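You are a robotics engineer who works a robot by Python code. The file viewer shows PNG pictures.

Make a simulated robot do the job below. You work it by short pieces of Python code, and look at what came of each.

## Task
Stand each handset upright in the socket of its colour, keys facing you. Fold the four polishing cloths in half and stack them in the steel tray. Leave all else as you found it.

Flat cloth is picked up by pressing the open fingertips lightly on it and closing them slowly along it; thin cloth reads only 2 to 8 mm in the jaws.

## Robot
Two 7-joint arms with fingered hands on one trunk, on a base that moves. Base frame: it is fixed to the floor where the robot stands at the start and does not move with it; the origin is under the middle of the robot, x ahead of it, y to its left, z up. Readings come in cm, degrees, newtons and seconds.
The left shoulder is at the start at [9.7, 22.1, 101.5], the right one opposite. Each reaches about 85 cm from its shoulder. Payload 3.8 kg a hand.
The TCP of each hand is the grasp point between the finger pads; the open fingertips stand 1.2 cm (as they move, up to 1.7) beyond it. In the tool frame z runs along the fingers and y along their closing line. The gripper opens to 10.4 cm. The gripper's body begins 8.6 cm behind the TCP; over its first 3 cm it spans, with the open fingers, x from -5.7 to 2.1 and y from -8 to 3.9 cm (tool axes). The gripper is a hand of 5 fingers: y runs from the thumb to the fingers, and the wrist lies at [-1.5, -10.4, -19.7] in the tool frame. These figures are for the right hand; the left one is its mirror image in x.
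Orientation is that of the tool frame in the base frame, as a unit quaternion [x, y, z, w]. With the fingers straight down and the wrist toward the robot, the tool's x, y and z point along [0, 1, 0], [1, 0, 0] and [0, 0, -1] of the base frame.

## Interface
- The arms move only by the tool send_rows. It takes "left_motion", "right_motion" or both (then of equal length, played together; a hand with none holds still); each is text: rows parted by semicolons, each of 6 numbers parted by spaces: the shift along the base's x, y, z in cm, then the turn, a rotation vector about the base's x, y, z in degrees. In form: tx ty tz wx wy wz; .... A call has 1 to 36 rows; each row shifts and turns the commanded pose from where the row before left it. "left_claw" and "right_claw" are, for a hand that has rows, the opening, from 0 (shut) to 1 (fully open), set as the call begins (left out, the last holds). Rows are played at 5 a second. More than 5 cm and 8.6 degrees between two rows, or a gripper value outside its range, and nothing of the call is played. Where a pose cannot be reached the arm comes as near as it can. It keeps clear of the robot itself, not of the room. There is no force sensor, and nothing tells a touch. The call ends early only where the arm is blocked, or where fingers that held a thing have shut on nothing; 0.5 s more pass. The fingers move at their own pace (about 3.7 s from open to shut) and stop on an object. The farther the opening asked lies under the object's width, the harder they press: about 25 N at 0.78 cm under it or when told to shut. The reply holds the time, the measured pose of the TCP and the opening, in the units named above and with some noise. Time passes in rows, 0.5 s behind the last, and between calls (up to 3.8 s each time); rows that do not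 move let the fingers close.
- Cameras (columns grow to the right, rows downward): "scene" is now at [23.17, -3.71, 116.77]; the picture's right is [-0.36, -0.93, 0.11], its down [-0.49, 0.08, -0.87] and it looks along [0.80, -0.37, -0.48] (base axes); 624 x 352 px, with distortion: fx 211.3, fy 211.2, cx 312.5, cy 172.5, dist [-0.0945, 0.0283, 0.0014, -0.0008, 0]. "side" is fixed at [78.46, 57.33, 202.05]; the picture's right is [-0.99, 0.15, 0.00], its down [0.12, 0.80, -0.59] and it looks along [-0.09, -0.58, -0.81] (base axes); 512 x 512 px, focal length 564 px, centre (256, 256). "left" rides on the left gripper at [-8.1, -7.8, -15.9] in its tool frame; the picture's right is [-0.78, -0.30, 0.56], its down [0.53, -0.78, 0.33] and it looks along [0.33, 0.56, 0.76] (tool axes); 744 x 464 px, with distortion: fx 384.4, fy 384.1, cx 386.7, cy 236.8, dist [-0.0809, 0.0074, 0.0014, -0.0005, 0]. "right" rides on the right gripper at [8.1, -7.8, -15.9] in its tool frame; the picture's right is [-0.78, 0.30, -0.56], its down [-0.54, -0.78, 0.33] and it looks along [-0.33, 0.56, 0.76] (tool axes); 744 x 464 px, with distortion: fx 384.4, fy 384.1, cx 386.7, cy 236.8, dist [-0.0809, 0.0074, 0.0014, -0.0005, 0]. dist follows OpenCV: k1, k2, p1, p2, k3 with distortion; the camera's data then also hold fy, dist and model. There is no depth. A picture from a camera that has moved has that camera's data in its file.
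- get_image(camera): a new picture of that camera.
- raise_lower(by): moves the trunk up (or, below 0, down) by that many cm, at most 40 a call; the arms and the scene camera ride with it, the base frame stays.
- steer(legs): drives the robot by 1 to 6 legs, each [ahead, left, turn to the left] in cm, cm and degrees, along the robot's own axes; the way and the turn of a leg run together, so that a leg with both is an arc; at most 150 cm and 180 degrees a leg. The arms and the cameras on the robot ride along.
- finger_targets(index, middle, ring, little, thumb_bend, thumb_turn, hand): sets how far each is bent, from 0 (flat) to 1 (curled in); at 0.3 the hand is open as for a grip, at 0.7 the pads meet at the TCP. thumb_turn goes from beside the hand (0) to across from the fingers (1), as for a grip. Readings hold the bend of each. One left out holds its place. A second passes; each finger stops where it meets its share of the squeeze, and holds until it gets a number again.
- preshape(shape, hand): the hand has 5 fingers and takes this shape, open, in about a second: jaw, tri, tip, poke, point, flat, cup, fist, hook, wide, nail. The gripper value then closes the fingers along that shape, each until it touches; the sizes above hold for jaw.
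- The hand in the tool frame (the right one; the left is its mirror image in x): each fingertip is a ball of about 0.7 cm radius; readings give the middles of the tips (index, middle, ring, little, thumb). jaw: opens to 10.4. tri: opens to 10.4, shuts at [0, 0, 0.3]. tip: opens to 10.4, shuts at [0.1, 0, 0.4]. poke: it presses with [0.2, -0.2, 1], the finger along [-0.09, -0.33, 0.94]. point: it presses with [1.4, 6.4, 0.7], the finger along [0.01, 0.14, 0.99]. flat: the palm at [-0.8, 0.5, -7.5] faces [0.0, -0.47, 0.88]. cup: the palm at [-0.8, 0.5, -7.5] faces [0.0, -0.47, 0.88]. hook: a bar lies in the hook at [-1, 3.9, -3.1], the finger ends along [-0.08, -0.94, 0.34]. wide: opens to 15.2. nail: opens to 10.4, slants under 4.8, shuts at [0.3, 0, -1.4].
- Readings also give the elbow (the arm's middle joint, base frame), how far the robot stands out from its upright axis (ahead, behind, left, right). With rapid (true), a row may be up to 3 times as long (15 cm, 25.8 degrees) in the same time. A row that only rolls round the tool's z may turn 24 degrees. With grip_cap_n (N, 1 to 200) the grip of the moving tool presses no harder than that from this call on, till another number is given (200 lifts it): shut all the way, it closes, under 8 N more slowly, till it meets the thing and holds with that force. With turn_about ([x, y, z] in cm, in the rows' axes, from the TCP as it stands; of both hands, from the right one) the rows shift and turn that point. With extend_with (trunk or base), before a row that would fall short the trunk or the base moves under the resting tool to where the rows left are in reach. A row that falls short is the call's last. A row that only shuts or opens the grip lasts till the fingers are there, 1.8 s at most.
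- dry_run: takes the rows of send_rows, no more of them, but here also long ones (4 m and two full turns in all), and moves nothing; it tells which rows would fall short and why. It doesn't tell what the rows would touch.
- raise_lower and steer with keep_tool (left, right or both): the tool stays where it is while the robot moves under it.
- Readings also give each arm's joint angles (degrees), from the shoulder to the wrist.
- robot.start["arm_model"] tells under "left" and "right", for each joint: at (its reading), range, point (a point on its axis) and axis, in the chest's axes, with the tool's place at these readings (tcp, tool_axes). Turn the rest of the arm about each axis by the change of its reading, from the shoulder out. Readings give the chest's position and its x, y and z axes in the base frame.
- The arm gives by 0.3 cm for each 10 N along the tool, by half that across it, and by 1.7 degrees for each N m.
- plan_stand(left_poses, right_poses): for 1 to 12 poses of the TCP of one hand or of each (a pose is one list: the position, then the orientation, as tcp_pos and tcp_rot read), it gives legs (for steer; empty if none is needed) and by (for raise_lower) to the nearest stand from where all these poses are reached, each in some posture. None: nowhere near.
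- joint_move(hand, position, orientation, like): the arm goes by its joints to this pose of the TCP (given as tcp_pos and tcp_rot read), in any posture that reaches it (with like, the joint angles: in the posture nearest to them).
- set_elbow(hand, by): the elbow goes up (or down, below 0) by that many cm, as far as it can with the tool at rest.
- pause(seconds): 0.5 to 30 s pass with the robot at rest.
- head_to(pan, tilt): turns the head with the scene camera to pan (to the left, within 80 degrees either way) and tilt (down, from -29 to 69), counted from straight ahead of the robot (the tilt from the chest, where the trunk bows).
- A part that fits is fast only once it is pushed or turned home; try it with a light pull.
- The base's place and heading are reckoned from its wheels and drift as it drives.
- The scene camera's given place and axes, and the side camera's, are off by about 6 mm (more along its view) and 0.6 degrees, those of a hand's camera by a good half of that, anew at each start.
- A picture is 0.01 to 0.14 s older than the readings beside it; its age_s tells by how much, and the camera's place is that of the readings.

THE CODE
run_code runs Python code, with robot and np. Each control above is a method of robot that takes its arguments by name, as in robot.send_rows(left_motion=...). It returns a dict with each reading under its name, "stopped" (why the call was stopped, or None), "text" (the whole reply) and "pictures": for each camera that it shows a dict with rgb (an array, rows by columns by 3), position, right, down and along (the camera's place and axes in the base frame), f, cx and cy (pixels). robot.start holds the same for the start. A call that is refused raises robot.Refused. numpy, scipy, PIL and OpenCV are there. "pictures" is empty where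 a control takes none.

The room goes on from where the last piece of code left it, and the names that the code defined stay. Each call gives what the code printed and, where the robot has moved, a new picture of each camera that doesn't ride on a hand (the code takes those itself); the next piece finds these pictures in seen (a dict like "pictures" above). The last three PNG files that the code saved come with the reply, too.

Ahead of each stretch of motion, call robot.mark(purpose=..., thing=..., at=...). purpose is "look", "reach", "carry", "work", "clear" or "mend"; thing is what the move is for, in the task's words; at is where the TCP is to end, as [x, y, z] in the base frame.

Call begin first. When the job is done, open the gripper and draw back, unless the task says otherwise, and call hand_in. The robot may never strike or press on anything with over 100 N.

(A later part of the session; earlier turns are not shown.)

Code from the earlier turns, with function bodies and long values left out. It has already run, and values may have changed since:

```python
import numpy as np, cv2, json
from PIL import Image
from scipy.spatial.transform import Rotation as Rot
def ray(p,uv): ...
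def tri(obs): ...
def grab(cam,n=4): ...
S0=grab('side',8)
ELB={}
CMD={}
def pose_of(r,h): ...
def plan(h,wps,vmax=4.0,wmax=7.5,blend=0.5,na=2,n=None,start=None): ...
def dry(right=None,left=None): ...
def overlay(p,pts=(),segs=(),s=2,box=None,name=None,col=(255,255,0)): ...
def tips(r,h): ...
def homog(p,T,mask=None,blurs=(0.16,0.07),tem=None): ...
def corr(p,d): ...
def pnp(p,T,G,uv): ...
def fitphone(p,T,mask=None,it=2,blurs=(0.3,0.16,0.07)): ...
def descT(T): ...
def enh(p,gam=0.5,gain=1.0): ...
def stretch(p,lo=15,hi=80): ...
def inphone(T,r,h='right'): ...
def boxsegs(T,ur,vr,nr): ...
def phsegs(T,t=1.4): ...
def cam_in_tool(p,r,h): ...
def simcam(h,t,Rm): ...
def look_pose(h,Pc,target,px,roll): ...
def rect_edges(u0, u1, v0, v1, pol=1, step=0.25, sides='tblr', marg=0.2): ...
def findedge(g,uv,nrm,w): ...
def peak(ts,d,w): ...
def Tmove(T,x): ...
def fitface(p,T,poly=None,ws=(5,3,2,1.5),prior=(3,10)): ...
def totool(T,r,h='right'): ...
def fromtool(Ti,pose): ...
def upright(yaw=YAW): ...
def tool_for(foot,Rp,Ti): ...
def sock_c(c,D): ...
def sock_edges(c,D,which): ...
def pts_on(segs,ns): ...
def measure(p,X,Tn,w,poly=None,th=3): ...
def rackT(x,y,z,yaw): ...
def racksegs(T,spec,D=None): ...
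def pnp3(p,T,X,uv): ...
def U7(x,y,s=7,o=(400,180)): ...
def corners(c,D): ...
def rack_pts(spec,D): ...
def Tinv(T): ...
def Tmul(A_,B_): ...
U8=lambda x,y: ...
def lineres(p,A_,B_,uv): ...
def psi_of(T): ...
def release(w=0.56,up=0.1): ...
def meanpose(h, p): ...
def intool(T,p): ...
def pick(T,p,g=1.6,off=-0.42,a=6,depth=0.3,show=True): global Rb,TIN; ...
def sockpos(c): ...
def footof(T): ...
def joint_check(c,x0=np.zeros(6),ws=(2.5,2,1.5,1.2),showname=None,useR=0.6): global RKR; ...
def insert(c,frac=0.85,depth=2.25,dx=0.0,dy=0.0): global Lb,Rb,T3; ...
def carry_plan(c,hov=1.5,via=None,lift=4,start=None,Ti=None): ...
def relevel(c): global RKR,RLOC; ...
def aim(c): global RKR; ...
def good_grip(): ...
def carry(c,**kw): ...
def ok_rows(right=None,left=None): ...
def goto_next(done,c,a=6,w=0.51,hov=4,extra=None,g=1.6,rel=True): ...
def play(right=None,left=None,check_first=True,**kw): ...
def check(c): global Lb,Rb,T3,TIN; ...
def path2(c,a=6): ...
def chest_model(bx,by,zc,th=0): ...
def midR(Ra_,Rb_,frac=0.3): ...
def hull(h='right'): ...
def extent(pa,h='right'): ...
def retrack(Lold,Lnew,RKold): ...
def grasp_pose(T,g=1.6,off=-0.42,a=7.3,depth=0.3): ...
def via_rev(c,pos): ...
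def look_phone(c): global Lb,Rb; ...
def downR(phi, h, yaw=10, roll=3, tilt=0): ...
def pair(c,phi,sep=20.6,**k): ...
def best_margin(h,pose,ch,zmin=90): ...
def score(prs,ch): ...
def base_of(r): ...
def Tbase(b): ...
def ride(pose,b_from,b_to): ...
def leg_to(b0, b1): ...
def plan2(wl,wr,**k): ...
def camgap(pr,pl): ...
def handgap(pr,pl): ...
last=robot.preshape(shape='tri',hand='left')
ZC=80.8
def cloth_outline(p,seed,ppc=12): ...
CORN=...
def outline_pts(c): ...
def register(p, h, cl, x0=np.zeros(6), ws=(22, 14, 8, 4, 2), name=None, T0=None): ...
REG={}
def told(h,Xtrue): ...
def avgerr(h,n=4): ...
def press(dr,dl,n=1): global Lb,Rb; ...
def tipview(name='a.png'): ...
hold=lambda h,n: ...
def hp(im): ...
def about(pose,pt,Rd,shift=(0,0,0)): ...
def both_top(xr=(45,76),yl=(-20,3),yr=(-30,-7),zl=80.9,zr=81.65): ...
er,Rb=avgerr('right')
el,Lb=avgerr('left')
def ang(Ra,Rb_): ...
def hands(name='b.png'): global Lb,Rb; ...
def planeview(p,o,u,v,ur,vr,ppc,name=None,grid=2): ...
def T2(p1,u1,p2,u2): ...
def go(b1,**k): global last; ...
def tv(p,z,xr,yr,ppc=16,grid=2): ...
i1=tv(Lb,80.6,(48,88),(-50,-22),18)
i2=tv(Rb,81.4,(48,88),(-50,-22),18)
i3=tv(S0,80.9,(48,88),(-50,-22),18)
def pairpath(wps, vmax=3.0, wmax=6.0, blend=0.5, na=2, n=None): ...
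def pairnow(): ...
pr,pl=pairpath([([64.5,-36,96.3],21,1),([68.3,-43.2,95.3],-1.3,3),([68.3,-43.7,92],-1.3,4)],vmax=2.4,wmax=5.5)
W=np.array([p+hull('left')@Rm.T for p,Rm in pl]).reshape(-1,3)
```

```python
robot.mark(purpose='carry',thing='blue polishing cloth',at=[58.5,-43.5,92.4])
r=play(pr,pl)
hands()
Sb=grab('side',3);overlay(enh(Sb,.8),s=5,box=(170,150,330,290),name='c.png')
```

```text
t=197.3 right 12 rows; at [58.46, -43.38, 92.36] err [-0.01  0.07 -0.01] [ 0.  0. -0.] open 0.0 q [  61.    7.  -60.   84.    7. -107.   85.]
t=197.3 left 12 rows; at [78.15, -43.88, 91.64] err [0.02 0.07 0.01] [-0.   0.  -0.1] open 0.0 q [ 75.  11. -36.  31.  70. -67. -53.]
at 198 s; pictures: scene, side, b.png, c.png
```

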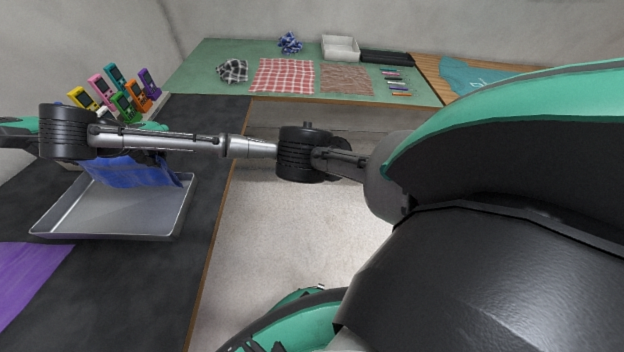

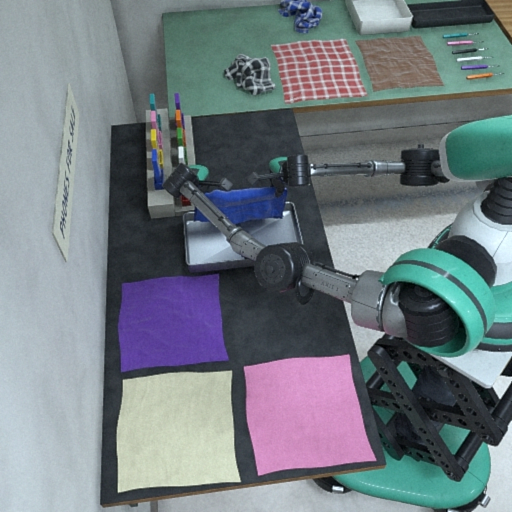

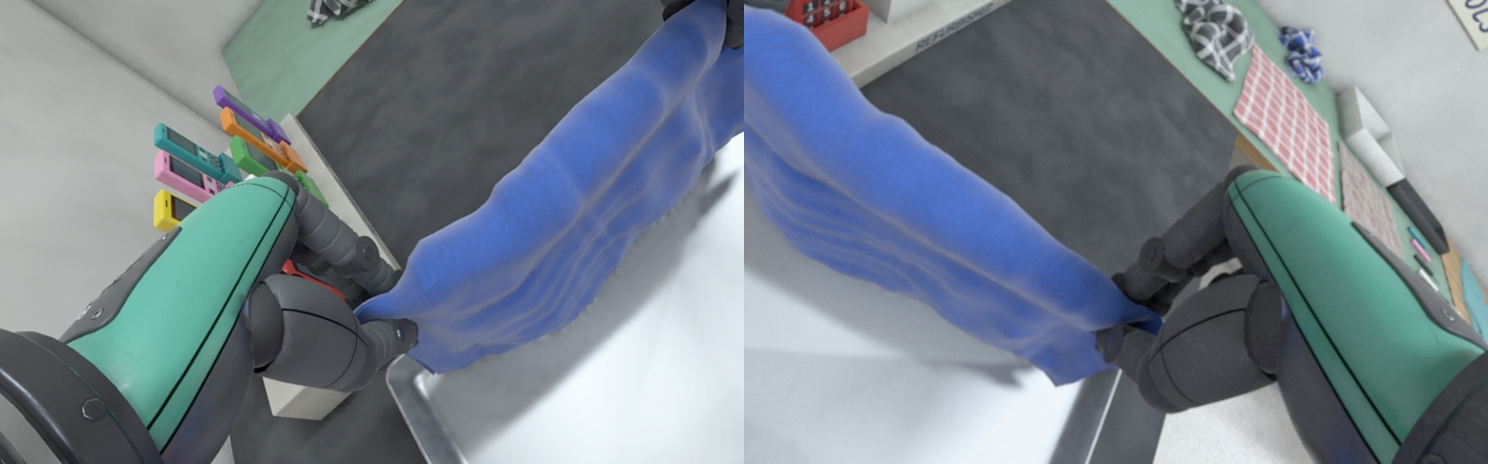

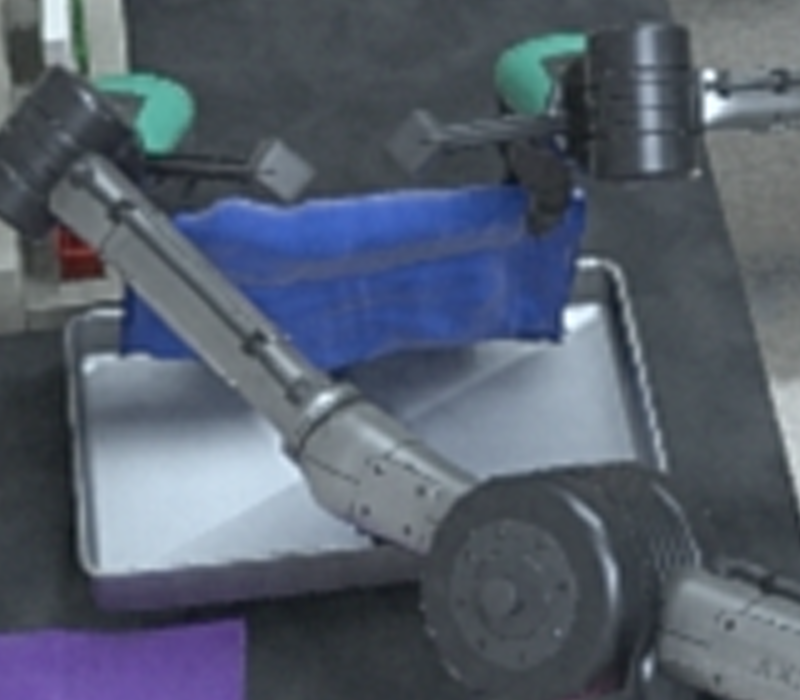

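```python
print(tri([(Sb,np.array([170+562/5,150+342/5])),(Rb,np.array([313,386.]))]))
print(tri([(Sb,np.array([170+120/5,150+357/5])),(Lb,np.array([435,373.]))]))
print(pairnow())
pr,pl=pairpath([([68.3,-42.9,90.4],-1.3,2),([68.35,-39.3,86.4],-1.3,9),([68.4,-35.6,83.6],-1.3,16)],vmax=1.3,wmax=4)
print(len(pr));print(np.array([np.r_[a_[0],b_[0]] for a_,b_ in zip(pl,pr)]).round(1))
_=dry(pr,pl)
for h,pa in(('left',pl),('right',pr)):
    p,Rm=pa[-1];s=1 if h=='right' else -1
    print(h,'camera',simcam(h,p,Rm)['position'].round(1),'wrist',(p+Rm@[-1.5*s,-10.4,-19.7]).round(1))
```

```text
(array([ 55.98, -41.94,  81.04]), [array([-0.4,  0.3]), array([1.7, 0.1])])
(array([ 80.62, -43.31,  83.1 ]), [array([-1.1, -1. ]), array([6. , 0.7])])
(array([ 68.3, -43.7,  92. ]), np.float64(-1.5), np.float64(19.66))
12
[[ 78.1 -43.8  91.3  58.5 -43.3  92. ]
 [ 78.1 -43.4  90.6  58.5 -42.9  91.3]
 [ 78.1 -42.8  89.6  58.5 -42.3  90.4]
 [ 78.1 -42.   88.7  58.5 -41.5  89.5]
 [ 78.2 -41.2  87.9  58.5 -40.7  88.6]
 [ 78.2 -40.4  87.   58.5 -39.9  87.7]
 [ 78.2 -39.6  86.1  58.5 -39.   86.9]
 [ 78.2 -38.7  85.4  58.5 -38.1  86.1]
 [ 78.2 -37.8  84.7  58.6 -37.2  85.4]
 [ 78.2 -36.9  84.   58.6 -36.2  84.7]
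 [ 78.2 -36.2  83.5  58.6 -35.6  84.2]
 [ 78.2 -35.9  83.2  58.6 -35.3  84. ]]
every row is in reach
left fingertips at the last pose, as now bent (base frame): [[77.3, -35.7, 83.0], [79.1, -36.0, 83.0], [81.0, -33.6, 89.4], [82.2, -33.6, 89.9], [78.4, -34.9, 82.6]]
right fingertips at the last pose, as now bent (base frame): [[59.3, -35.0, 83.7], [57.6, -34.8, 83.8], [55.9, -32.6, 90.0], [54.7, -32.4, 90.4], [58.6, -34.0, 83.4]]
left camera [ 72.7 -21.2  94.9] wrist [ 82.9 -19.9  98.1]
right camera [ 65.8 -21.7  95.9] wrist [ 55.9 -18.6  98.6]
at 198 s; pictures: scene, side
```

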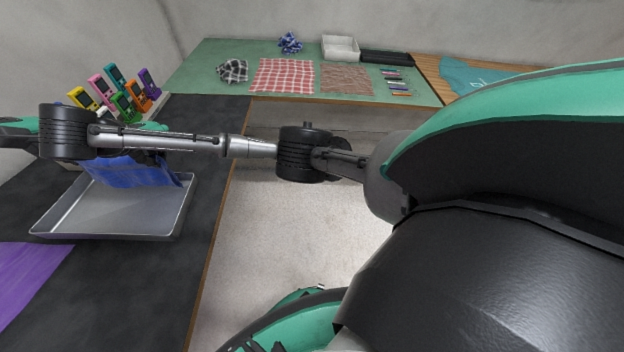

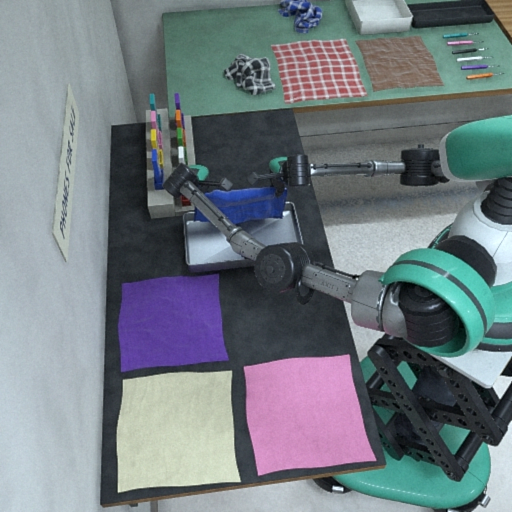

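```python
robot.mark(purpose='carry',thing='blue polishing cloth',at=[58.6,-35.3,84.0])
r=play(pr,pl)
hands()
Sb=grab('side',3);overlay(enh(Sb,.8),s=5,box=(170,150,330,290),name='c.png')
```

```text
t=200.8 right 12 rows; at [58.56, -35.18, 83.97] err [-0.02  0.1   0.02] [-0.2 -0.1  0.2] open 0.0 q [  54.   -1.  -78.   80.  -11. -109.  100.]
t=200.8 left 12 rows; at [78.24, -35.77, 83.19] err [ 0.02  0.15 -0.06] [-0.1  0.2  0.1] open 0.0 q [ 43.  26. -23.  63.  82. -56. -64.]
at 201 s; pictures: scene, side, b.png, c.png
```

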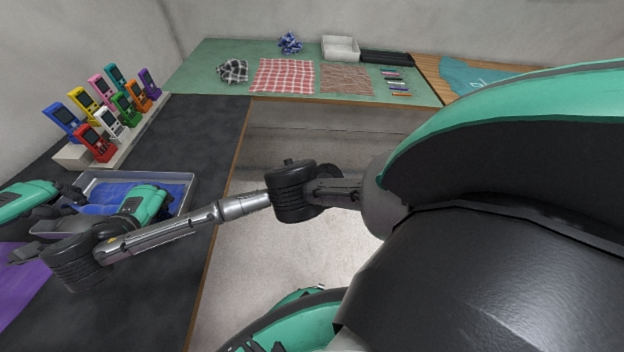

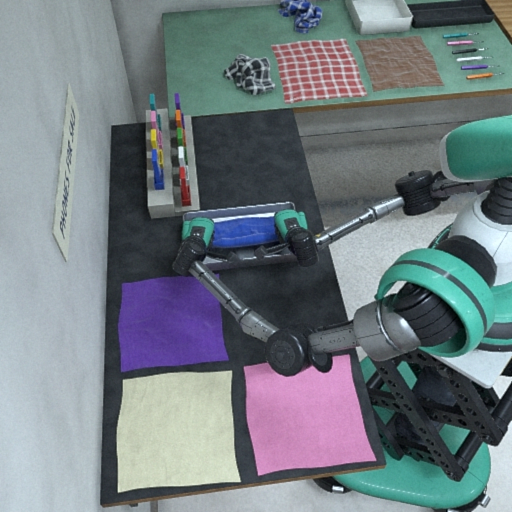

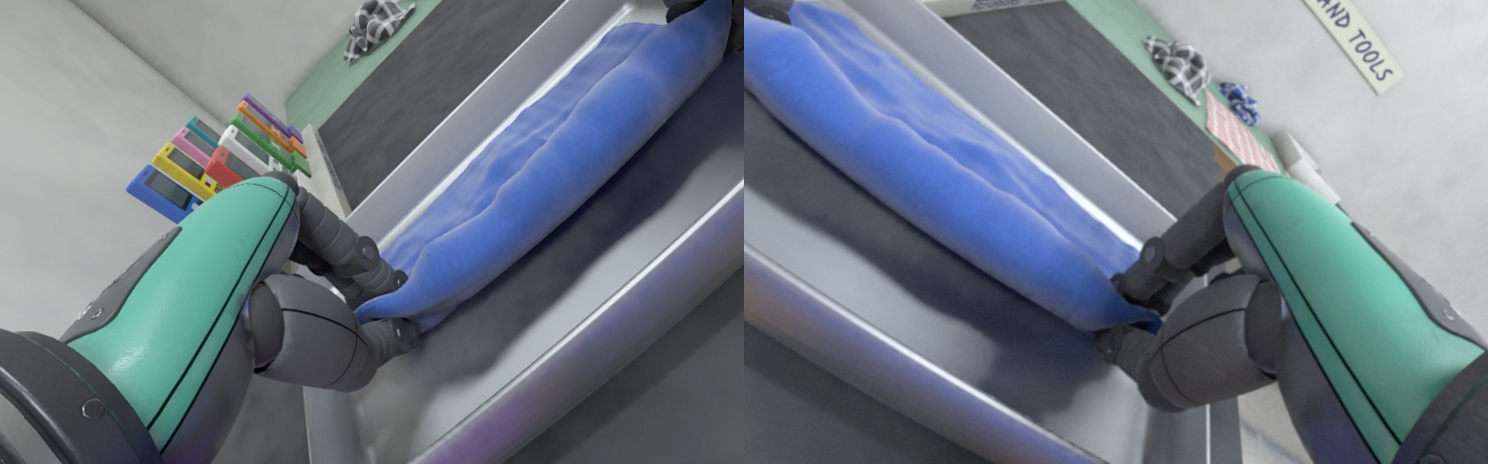

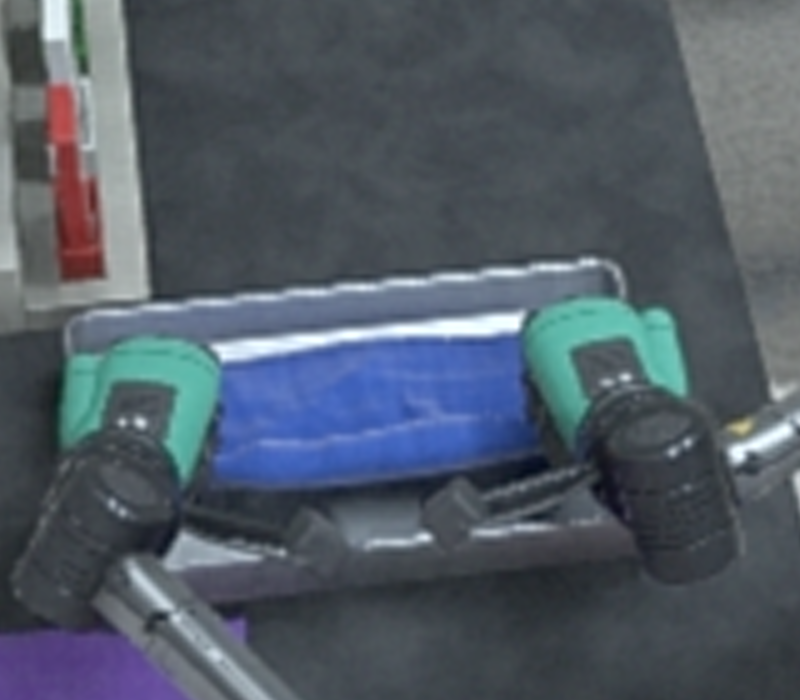

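```python
robot.mark(purpose='clear',thing='blue polishing cloth',at=[58.6,-32.5,92.0])
c,a_,_=pairnow()
p1r,p1l=pairpath([(c+[0,1.5,0.7],a_,-5)],n=7,na=1)
sv=dict(CMD);CMD['right'],CMD['left']=p1r[-1],p1l[-1]
p2r,p2l=pairpath([(c+[0,2.3,3.5],a_,-3),(c+[0,3.2,8.5],a_,-8)],vmax=2,na=1)
CMD.update(sv)
pr,pl=p1r+p2r,p1l+p2l
r=play(pr,pl,rc=.4,lc=.4)
hands()
Sb=grab('side',3);overlay(enh(Sb,.8),s=5,box=(170,150,330,290),name='c.png')
```

```text
t=203.7 right 12 rows; at [58.6, -31.96, 92.5] err [0.03 0.16 0.05] [-0.1 -0.1  0. ] open 4.28 q [  41.  -12.  -51.   90.  -28. -115.   74.]
t=203.7 left 12 rows; at [78.27, -32.58, 91.74] err [ 0.04  0.1  -0.01] [-0.1 -0.   0.1] open 4.15 q [ 52.  34. -28.  74.  74. -71. -42.]
at 204 s; pictures: scene, side, b.png, c.png
```

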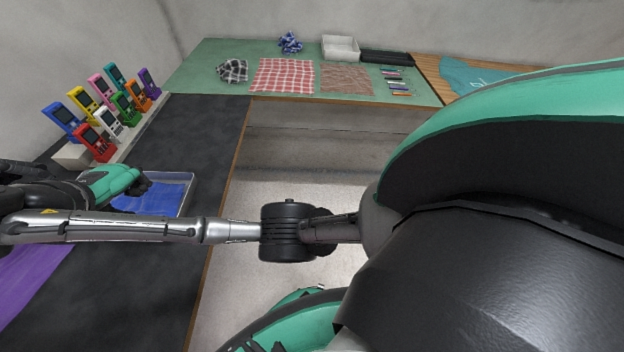

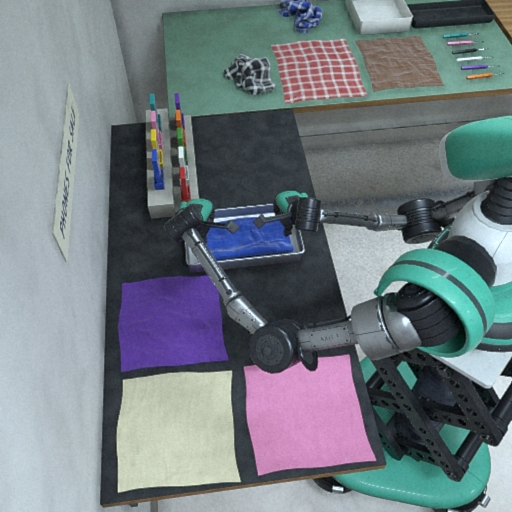

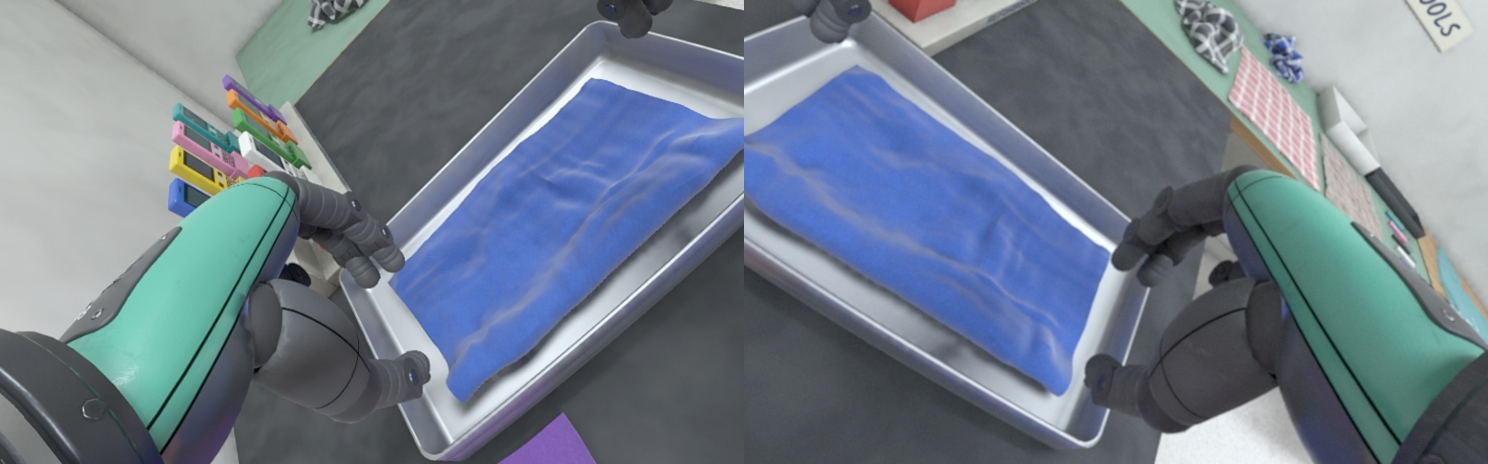

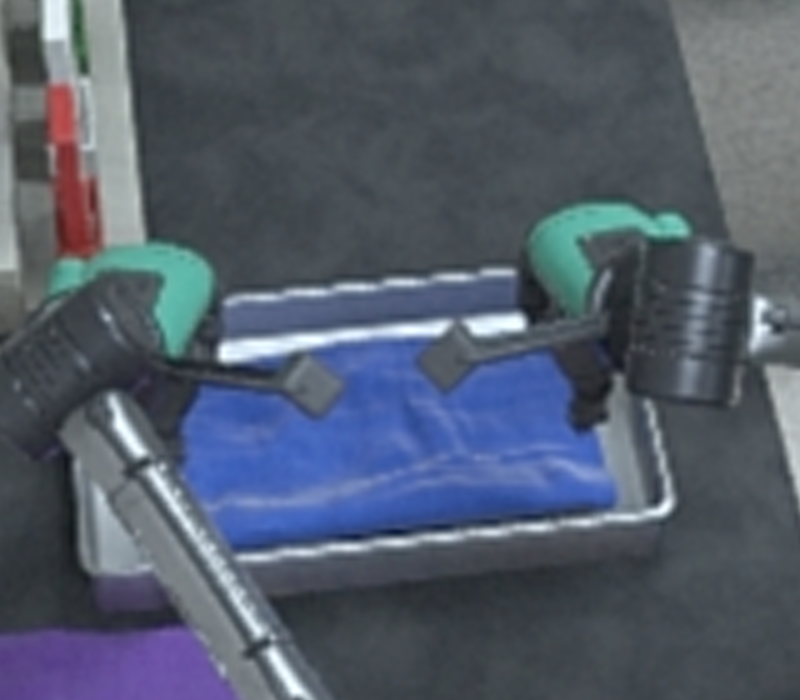

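```python
Lb=grab('left',4);Rb=grab('right',4)
i1=tv(enh(Lb,.8),81.5,(50,88),(-48,-25),22);i2=tv(enh(Rb,.8),82.3,(50,88),(-48,-25),22)
Image.fromarray(np.hstack([i1,i2])).save('a.png')
i1=overlay(enh(Lb,.8),s=3,box=(370,210,560,420));i2=overlay(enh(Rb,.8),s=3,box=(200,200,390,410))
Image.fromarray(np.hstack([i1,i2])).save('b.png')
```

```text
at 204 s; pictures: a.png, b.png
```

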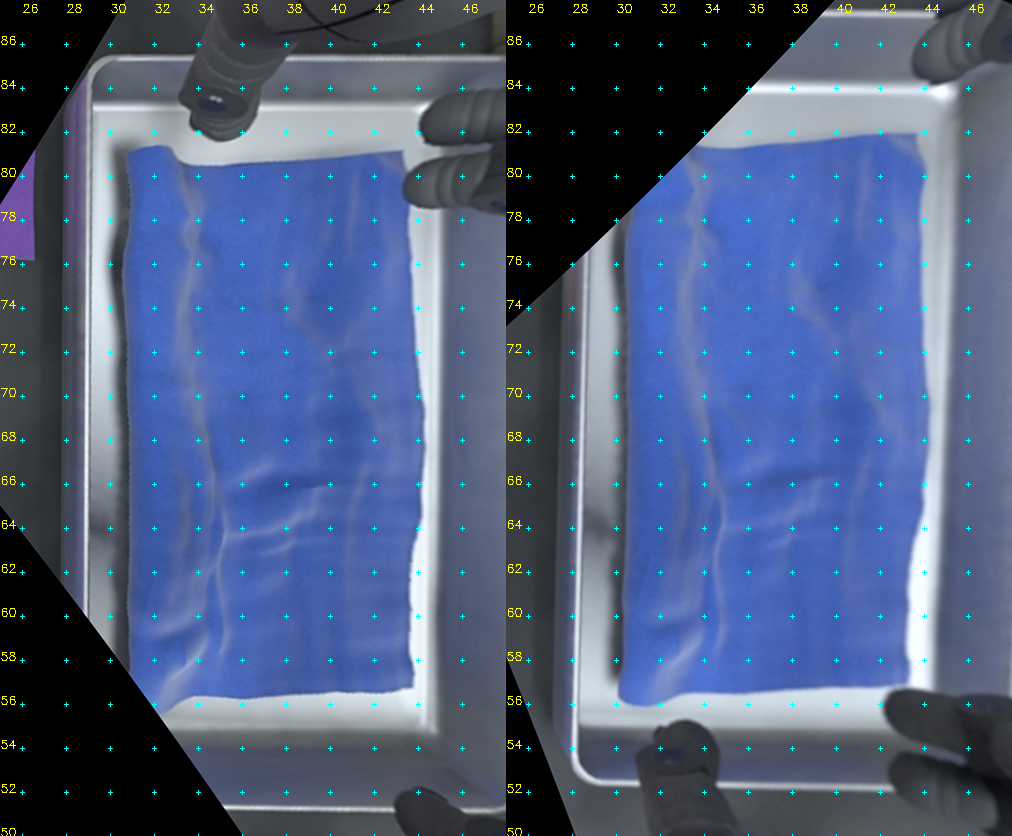

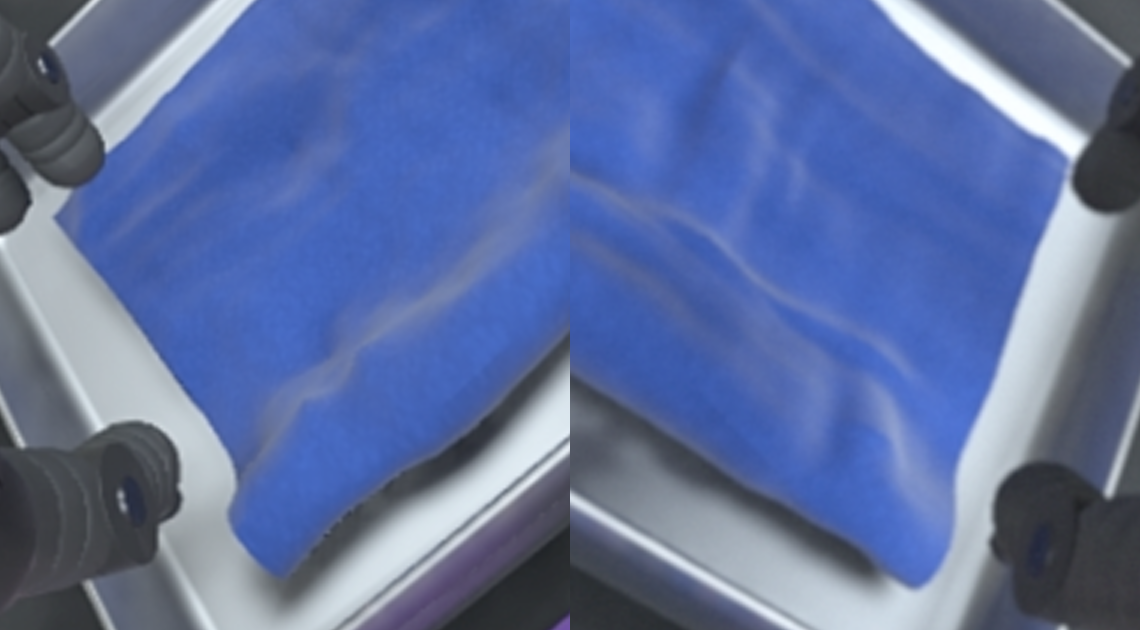

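```python
print(CORN)
Sb=grab('side',4);Image.fromarray(tv(Sb,80.8,(44,106),(-48,30),13,5)).save('a.png')
prs=[pair([89,-14.8,86],-1.3,sep=20.2,tilt=1,yaw=9,roll=1.4),pair([89,-14.8,81.4],-1.3,sep=20.2,tilt=1,yaw=9,roll=1.4),pair([94.5,-14.9,81.4],-1.3,sep=20.2,tilt=1,yaw=9,roll=1.4),pair([86,-14.9,95.5],-1.3,sep=20.2,tilt=1,yaw=9,roll=1.4)]
for by in (-10,-5,0,5):
    print(by,[score(prs,chest_model(22.8,by,118.9,t_)) for t_ in (0,-5,-10,-15,-20,-25)])
```

```text
{'blue': [(48.0, -0.7), (46.8, -25.7), (71.9, -26.9), (73.3, -2.4)], 'pink': [(48.1, 26.1), (47.6, 1.1), (72.8, 0.4), (73.2, 25.3)], 'purple': [(76.1, -1.6), (75.6, -26.6), (100.6, -27.2), (101, -2.4)], 'cream': [(76.9, 25.9), (75.6, 1.0), (100.7, -0.5), (101.9, 24.3)]}
-10 [[2, 17], [17, 2], [32, -1], [46, -1], [41, -1], [36, -1]]
-5 [[-1, 18], [7, 3], [22, -1], [37, -1], [45, -1], [40, -1]]
0 [[-1, 16], [-1, 1], [9, -1], [24, -1], [39, -2], [45, -1]]
5 [[-1, 10], [-1, -1], [-1, -1], [8, -1], [23, -1], [38, -1]]
at 204 s; pictures: a.png
```

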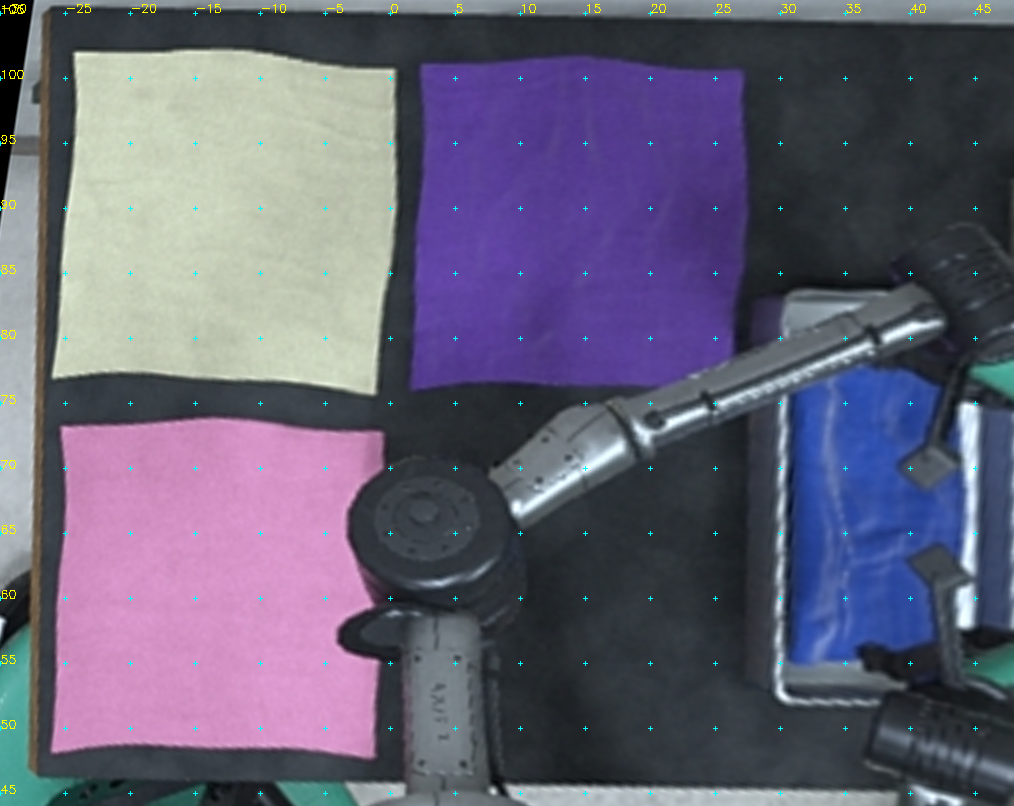

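```python
print(ELB['right'][1].max())
kw=dict(sep=20.2,tilt=1,yaw=9,roll=1.4)
PU=[pair([89,-14.8,81.4],-1.3,**kw),pair([94.5,-14.9,81.4],-1.3,**kw),pair([86,-14.9,95.5],-1.3,**kw)]
CR=[pair([89.6,11.8,81.4],-3,**kw),pair([95,11.5,81.4],-3,**kw),pair([86,11.5,95.5],-3,**kw)]
PK=[pair([61.3,12.8,81.4],-1.3,**kw),pair([66.7,12.7,81.4],-1.3,**kw),pair([67,12.7,95.5],-1.3,**kw)]
TR=[pair([68.3,-43.2,96],-91.3,sep=20,tilt=4,yaw=9,roll=1.4),pair([68.3,-35.5,85],-91.3,sep=20,tilt=16,yaw=9,roll=1.4)]
for zc in (118.9,116,113):
    print('zc',zc)
    for by in (-10,-5,0): print(' PU',by,[score(PU,chest_model(23,by,zc,t_)) for t_ in (5,0,-5,-10,-15)])
    for by in (5,10,15): print(' CR',by,[score(CR,chest_model(23,by,zc,t_)) for t_ in (5,0,-5,-10)])
    for by in (0,5,10): print(' PK',by,[score(PK,chest_model(18,by,zc,t_)) for t_ in (10,0,-10,-20)])
    for by in (-5,0,5): print(' TR',by,[score(TR,chest_model(23,by,zc,t_)) for t_ in (-35,-42,-50,-58)])
```

```text
62.28756629403166
zc 118.9
 PU -10 [[-1, 34], [4, 19], [19, 4], [34, -1], [45, -1]]
 PU -5 [[-1, 34], [-1, 20], [9, 5], [24, -1], [39, -1]]
 PU 0 [[-1, 31], [-1, 17], [-1, 3], [11, -1], [26, -1]]
 CR 5 [[-1, 18], [8, 3], [23, -1], [37, -1]]
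 CR 10 [[-1, 27], [5, 12], [20, -1], [35, -1]]
 CR 15 [[-1, 32], [0, 17], [15, 2], [29, -1]]
 PK 0 [[27, 25], [20, 32], [13, 36], [8, 24]]
 PK 5 [[27, 19], [19, 27], [12, 34], [6, 33]]
 PK 10 [[28, 15], [20, 22], [13, 30], [6, 38]]
 TR -5 [[8, 17], [30, 17], [54, 14], [55, 9]]
 TR 0 [[-1, 20], [1, 21], [25, 17], [49, 14]]
 TR 5 [[-1, 19], [-1, 20], [-1, 22], [19, 19]]
zc 116
 PU -10 [[2, 47], [18, 33], [33, 18], [47, 3], [42, -1]]
 PU -5 [[-1, 47], [7, 34], [23, 19], [38, 4], [46, -1]]
 PU 0 [[-1, 46], [-1, 31], [9, 17], [25, 2], [40, -1]]
 CR 5 [[7, 32], [22, 17], [37, 2], [44, -1]]
 CR 10 [[4, 41], [19, 26], [35, 10], [45, -1]]
 CR 15 [[-2, 46], [14, 31], [29, 16], [44, 1]]
 PK 0 [[22, 20], [15, 28], [8, 35], [3, 25]]
 PK 5 [[22, 14], [14, 22], [7, 30], [1, 34]]
 PK 10 [[23, 10], [15, 17], [8, 25], [1, 33]]
 TR -5 [[16, 15], [38, 17], [54, 10], [50, 7]]
 TR 0 [[-1, 18], [9, 20], [34, 17], [55, 12]]
 TR 5 [[-1, 20], [-1, 22], [4, 22], [28, 17]]
zc 113
 PU -10 [[15, 44], [31, 47], [47, 31], [45, 16], [40, 0]]
 PU -5 [[5, 44], [20, 48], [36, 33], [44, 17], [43, 1]]
 PU 0 [[-1, 45], [7, 45], [22, 30], [38, 15], [42, -1]]
 CR 5 [[20, 44], [36, 30], [47, 15], [42, -1]]
 CR 10 [[17, 46], [33, 39], [48, 24], [43, 8]]
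 CR 15 [[11, 44], [27, 45], [42, 29], [45, 14]]
 PK 0 [[18, 16], [10, 23], [4, 31], [-1, 26]]
 PK 5 [[17, 10], [9, 17], [2, 25], [-1, 33]]
 PK 10 [[18, 5], [10, 13], [3, 21], [-1, 29]]
 TR -5 [[24, 17], [46, 14], [52, 12], [45, 8]]
 TR 0 [[-1, 16], [17, 17], [42, 18], [52, 14]]
 TR 5 [[-1, 19], [-1, 21], [12, 24], [36, 19]]
at 204 s; pictures: none, as the robot has not moved
```

```python
overlay(enh(Sb,.55),s=4,box=(310,230,512,512),name='a.png')
overlay(enh(S0,.55),s=3,box=(290,100,512,512),name='b.png')
print(robot.start['text'][:1800])
```

```text
time: 0.0
left_tcp_pos: [51.49, -1.43, 101.93]
left_tcp_rot: [0.705, 0.709, -0.001, 0.003]
left_opening: 10.37
left_shape: jaw
left_bend: [0.3, 0.3, 0.3, 0.3, 0.3, 0.97]
left_fingertips: [[-0.67, 5.84, 0.24], [1.12, 5.86, 0.36], [2.76, 5.93, -0.08], [4.3, 5.69, -1.97], [-0.01, -5.92, 0.2]]
left_joint angles: [130.3, 23.9, -79.3, 103.2, 78.0, -97.4, 77.8]
left_elbow: [35.21, 31.3, 112.7]
right_tcp_pos: [34.95, -43.13, 102.28]
right_tcp_rot: [0.707, 0.707, 0.004, 0.0]
right_opening: 10.37
right_shape: jaw
right_bend: [0.3, 0.3, 0.3, 0.3, 0.3, 0.97]
right_fingertips: [[0.62, 5.8, 0.35], [-1.06, 5.85, 0.4], [-2.82, 5.85, -0.06], [-4.31, 5.67, -1.88], [-0.03, -5.91, 0.14]]
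right_joint angles: [80.0, 137.8, -37.4, 125.4, 125.7, -65.3, 1.4]
right_elbow: [-7.32, -43.08, 113.1]
trunk travel left (down, up): [-11.1, 34.5]
robot x, y, heading: [0.13, 0.03, 0.0]
stands out: [59.0, 32.0, 37.0, 50.0]
chest position: [5.89, -0.02, 102.73]
chest axes: [[0.9522, 0.0001, -0.3054], [0.0, 1.0, 0.0001], [0.3054, -0.0001, 0.9522]]
head pan, tilt: [-22.0, 12.5]
at 204 s; pictures: a.png, b.png
```

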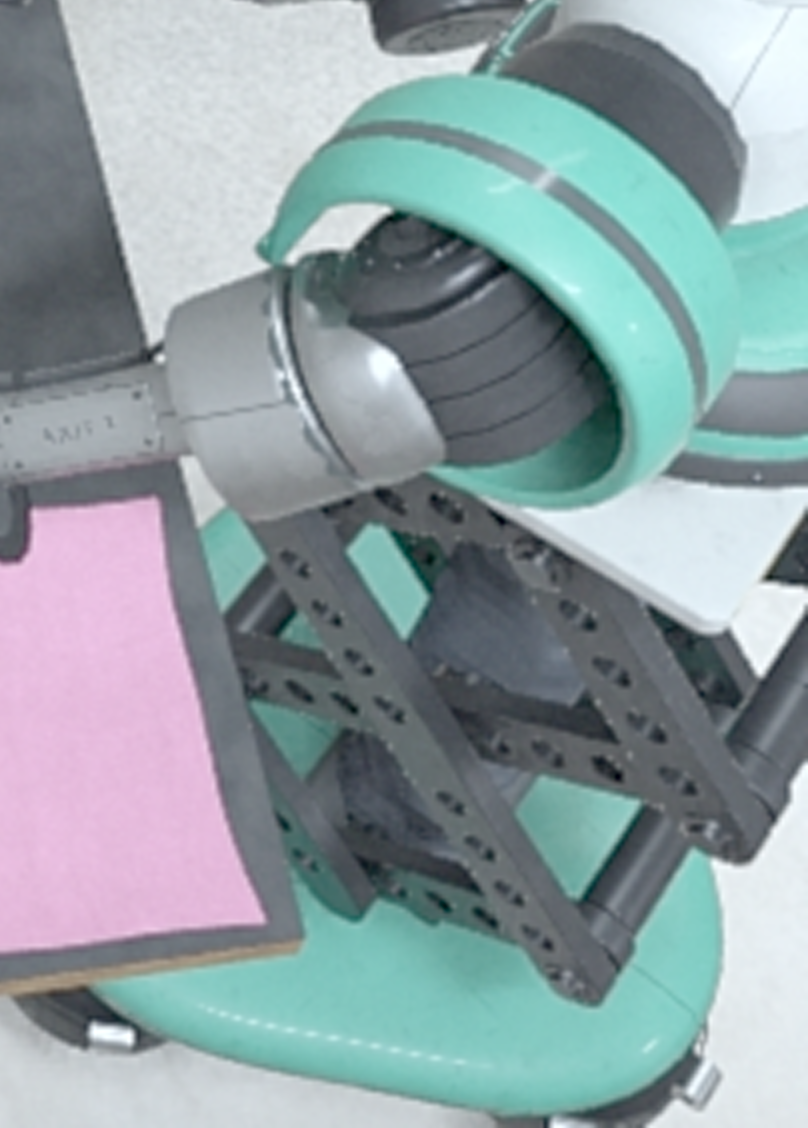

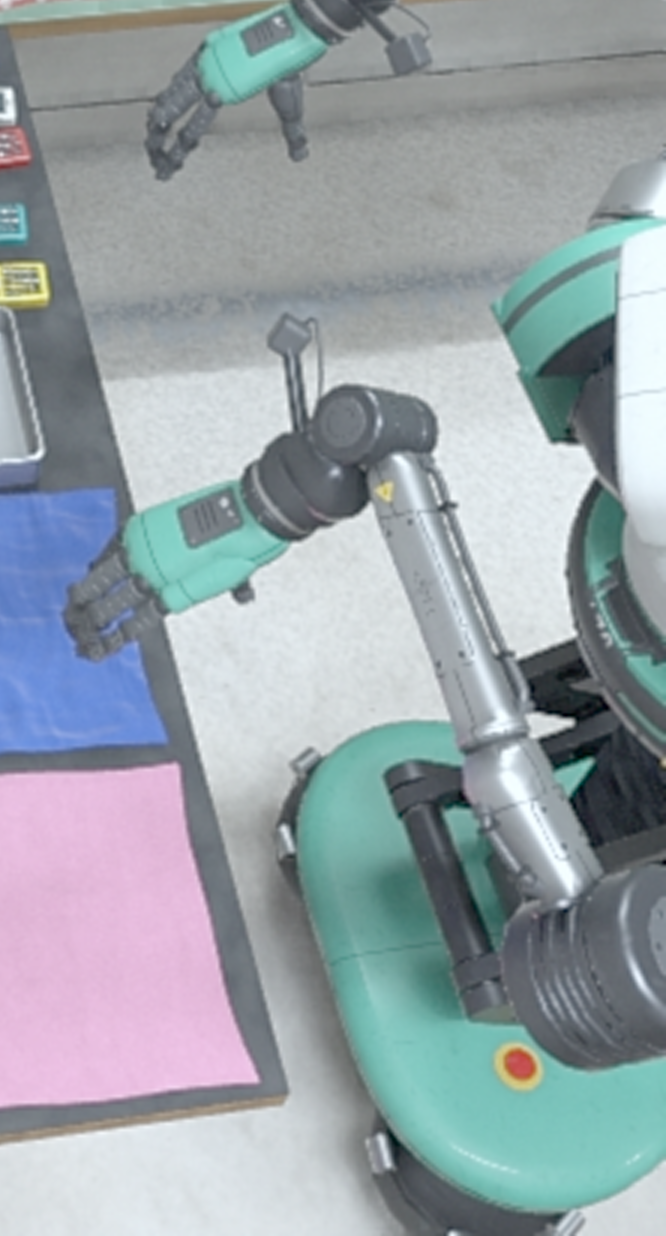

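```python
Tb=Tbase(base_of(last))
for nm,uv in dict(upfront=(310+265/4,230+510/4),midfront=(310+240/4,230+680/4),rear1=(310+570/4,230+985/4),rear2=(310+720/4,230+840/4),plate=(310+710/4,230+632/4)).items():
    o=Tb[1].T@(np.array(Sb['position'])-Tb[0]);d=Tb[1].T@ray(Sb,np.array(uv))
    print(nm,[ (o+d*(w-o[1])/d[1]).round(0) for w in (10,13,16)])
for nm,uv in dict(barL=(290+485/3,100+1000/3),barR=(290+405/3,100+770/3)).items():
    o=np.array(S0['position']);d=ray(S0,np.array(uv));s=1 if nm=='barL' else -1
    print(nm,[ (o+d*(s*w-o[1])/d[1]).round(0) for w in (10,13,16)])
```

```text
upfront [array([12., 10., 70.]), array([11., 13., 76.]), array([11., 16., 82.])]
midfront [array([ 9., 10., 46.]), array([ 9., 13., 53.]), array([ 8., 16., 60.])]
rear1 [array([-20.,  10.,  38.]), array([-19.,  13.,  45.]), array([-19.,  16.,  53.])]
rear2 [array([-20.,  10.,  69.]), array([-19.,  13.,  75.]), array([-19.,  16.,  81.])]
plate [array([-12.,  10.,  88.]), array([-12.,  13.,  93.]), array([-12.,  16.,  98.])]
barL [array([12., 10., 35.]), array([16., 13., 45.]), array([21., 16., 56.])]
barR [array([ 17., -10.,  47.]), array([ 14., -13.,  40.]), array([ 11., -16.,  33.])]
at 204 s; pictures: none, as the robot has not moved
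```

```python
robot.mark(purpose='reach',thing='purple polishing cloth',at=[88.9,-25.0,85.5])
r=go((23,-3.5,-6))
def rl(by):
    global last
    r=robot.raise_lower(by=by);last=r
    for h in('left','right'): CMD[h]=pose_of(last,h)
    print('t',r['time'],'chest',r['chest position'],'stopped',r['stopped'],'L',r['left_tcp_pos'],'R',r['right_tcp_pos'],r['left_elbow'],r['right_elbow'])
    return r
r=rl(-5)
hands()
print(pairnow())
```

```text
t 206.1 base [22.75 -3.5  -6.4 ] stopped None L [86.52, 9.44, 91.73] R [71.71, -3.46, 92.48] open 4.11 4.28
t 207.3 chest [24.38, -3.75, 113.74] stopped None L [86.5, 9.43, 86.87] R [71.67, -3.43, 87.61] [50.9, 30.12, 95.71] [42.29, -18.2, 90.21]
(array([79.09,  3.  , 87.24]), np.float64(40.9), np.float64(19.63))
at 207 s; pictures: scene, side, b.png
```

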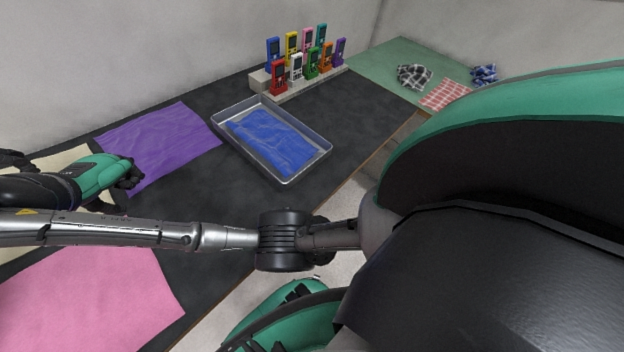

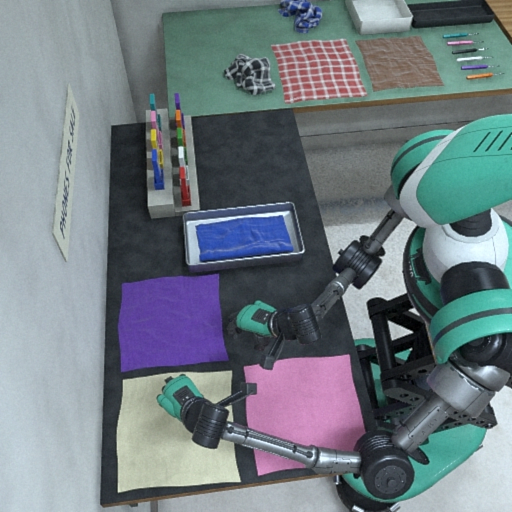

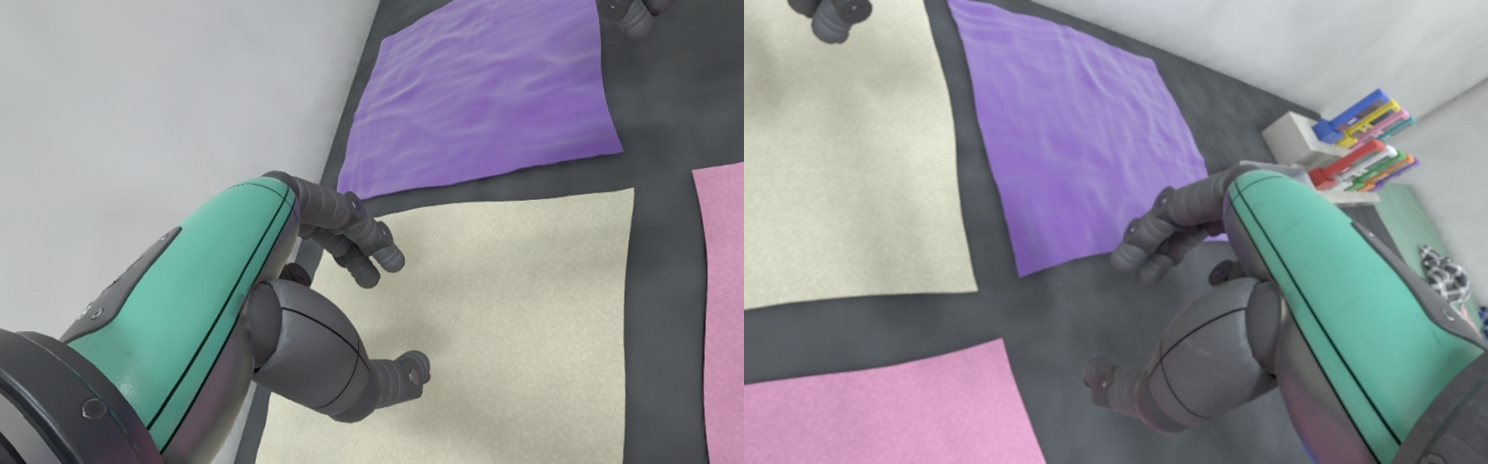

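```python
Lb=grab('left',3);Rb=grab('right',3)
TL,i1=register(Lb,'left',['purple','cream','pink'],T0=REG['left']);TRr,i2=register(Rb,'right',['purple','cream','pink'],T0=REG['right'])
Image.fromarray(np.hstack([i1,i2])).save('a.png')
REG['left'],REG['right']=TL,TRr
GP={'left':np.array([89.25,-4.7,ZC+.3]),'right':np.array([88.8,-24.6,ZC+.3])}
for h in GP: print(h,told(h,GP[h]).round(2),np.degrees(Rot.from_matrix(REG[h][1]).as_rotvec()).round(2))
```

```text
left corr [ 0.28  0.03 -0.22 -0.62  0.26 -0.19] n 212 med 0.26 | TCP told [86.5   9.36 86.87] true [86.26  9.76 87.08]
right corr [-0.    0.64 -0.37 -0.5  -0.23 -0.36] n 228 med 0.24 | TCP told [71.69 -3.43 87.61] true [71.7  -3.5  86.62]
left [89.54 -5.13 80.99] [-0.36 -0.23  0.1 ]
right [ 88.66 -24.64  82.16] [ 0.81 -1.24 -0.65]
at 207 s; pictures: a.png
```

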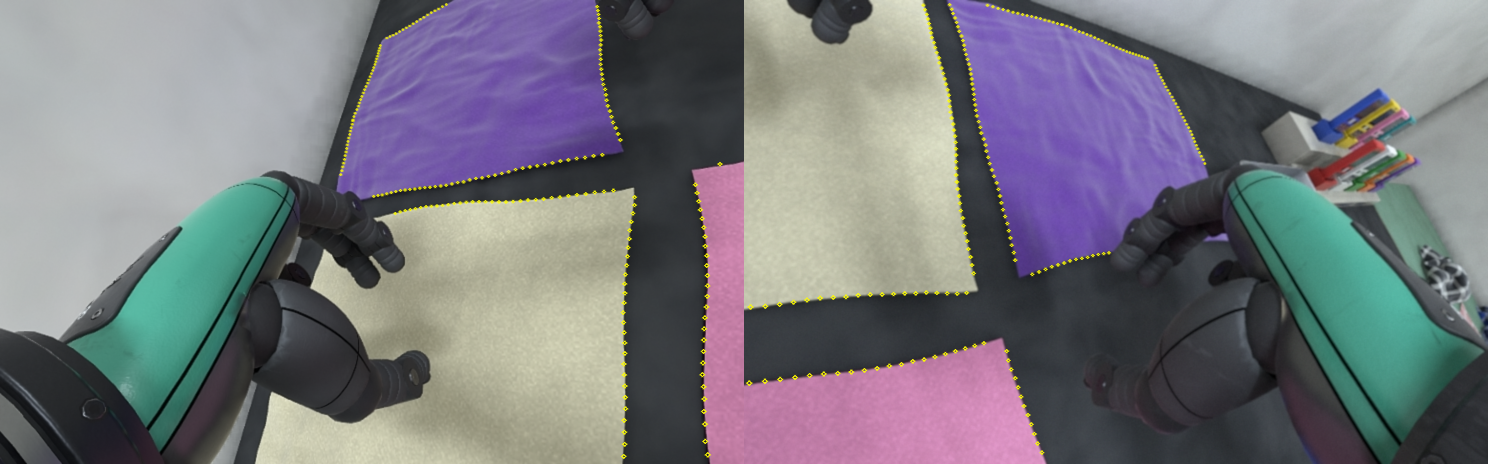

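```python
def gpose(h,Xt,phi,dz=0,tilt=1.0): return (told(h,Xt)+[0,0,dz],downR(phi,h,yaw=9,roll=1.4,tilt=tilt))
GL=gpose('left',GP['left'],-1.3);GR=gpose('right',GP['right'],-1.3)
pr,pl=plan2([(GL[0]+[-.3,1.2,4.5],GL[1]),(GL[0]+[0,0,2],GL[1])],[(GR[0]+[-1.2,1.6,4.5],GR[1]),(GR[0]+[0,0,2],GR[1])],vmax=3.0,wmax=6)
print(len(pr),camgap(pr,pl),handgap(pr,pl))
robot.mark(purpose='reach',thing='purple polishing cloth',at=[float(v) for v in GR[0]])
r=play(pr,pl,rc=1,lc=1)
print(r['left_elbow'],r['right_elbow'],r['chest position'])
Lb=grab('left',4);Rb=grab('right',4)
TL,i1=register(Lb,'left',['purple','cream'],T0=REG['left']);TRr,i2=register(Rb,'right',['purple'],T0=REG['right'])
Image.fromarray(np.hstack([i1,i2])).save('a.png')
for h,T_ in(('left',TL),('right',TRr)):
    print(h,(T_[0]+T_[1]@GP[h]).round(2),np.degrees(Rot.from_matrix(T_[1]).as_rotvec()).round(2))
    print(((tips(last,h)-T_[0])@T_[1]).round(2)[[0,1,4]])
```

```text
12 5.436359494044873 1.4841812884213308
t=210.2 right 12 rows; at [88.64, -24.63, 84.01] err [-0.02  0.01 -0.15] [-0.  -0.1  0.2] open 9.79 q [ 57.  20. -35.  74.  33. -69.  12.]
t=210.2 left 12 rows; at [89.54, -5.08, 82.89] err [-0.    0.05 -0.1 ] [-0.   0.1  0.1] open 9.69 q [ 57.  11. -40.  74.  18. -73.  32.]
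[54.09, 18.7, 95.31] [47.3, -37.01, 96.3] [24.41, -3.78, 113.74]
left corr [ 0.25 -0.46 -0.42  0.75  0.39 -0.66] n 38 med 0.22 | TCP told [89.52 -5.11 82.91] true [88.85 -4.19 83.31]
right corr [ 0.78  0.4  -0.7  -0.62 -0.01 -0.33] n 43 med 0.3 | TCP told [ 88.62 -24.66  84.  ] true [ 88.08 -25.03  83.53]
left [89.91 -5.61 80.7 ] [ 0.39  0.16 -0.56]
[[94.47 -6.01 83.11]
 [94.76 -4.27 82.96]
 [83.06 -3.17 83.06]]
right [ 89.4  -24.23  81.59] [ 0.2  -1.24 -0.98]
[[ 93.59 -23.19  83.21]
 [ 94.07 -24.99  83.11]
 [ 82.18 -25.93  83.48]]
at 211 s; pictures: scene, side, a.png
```

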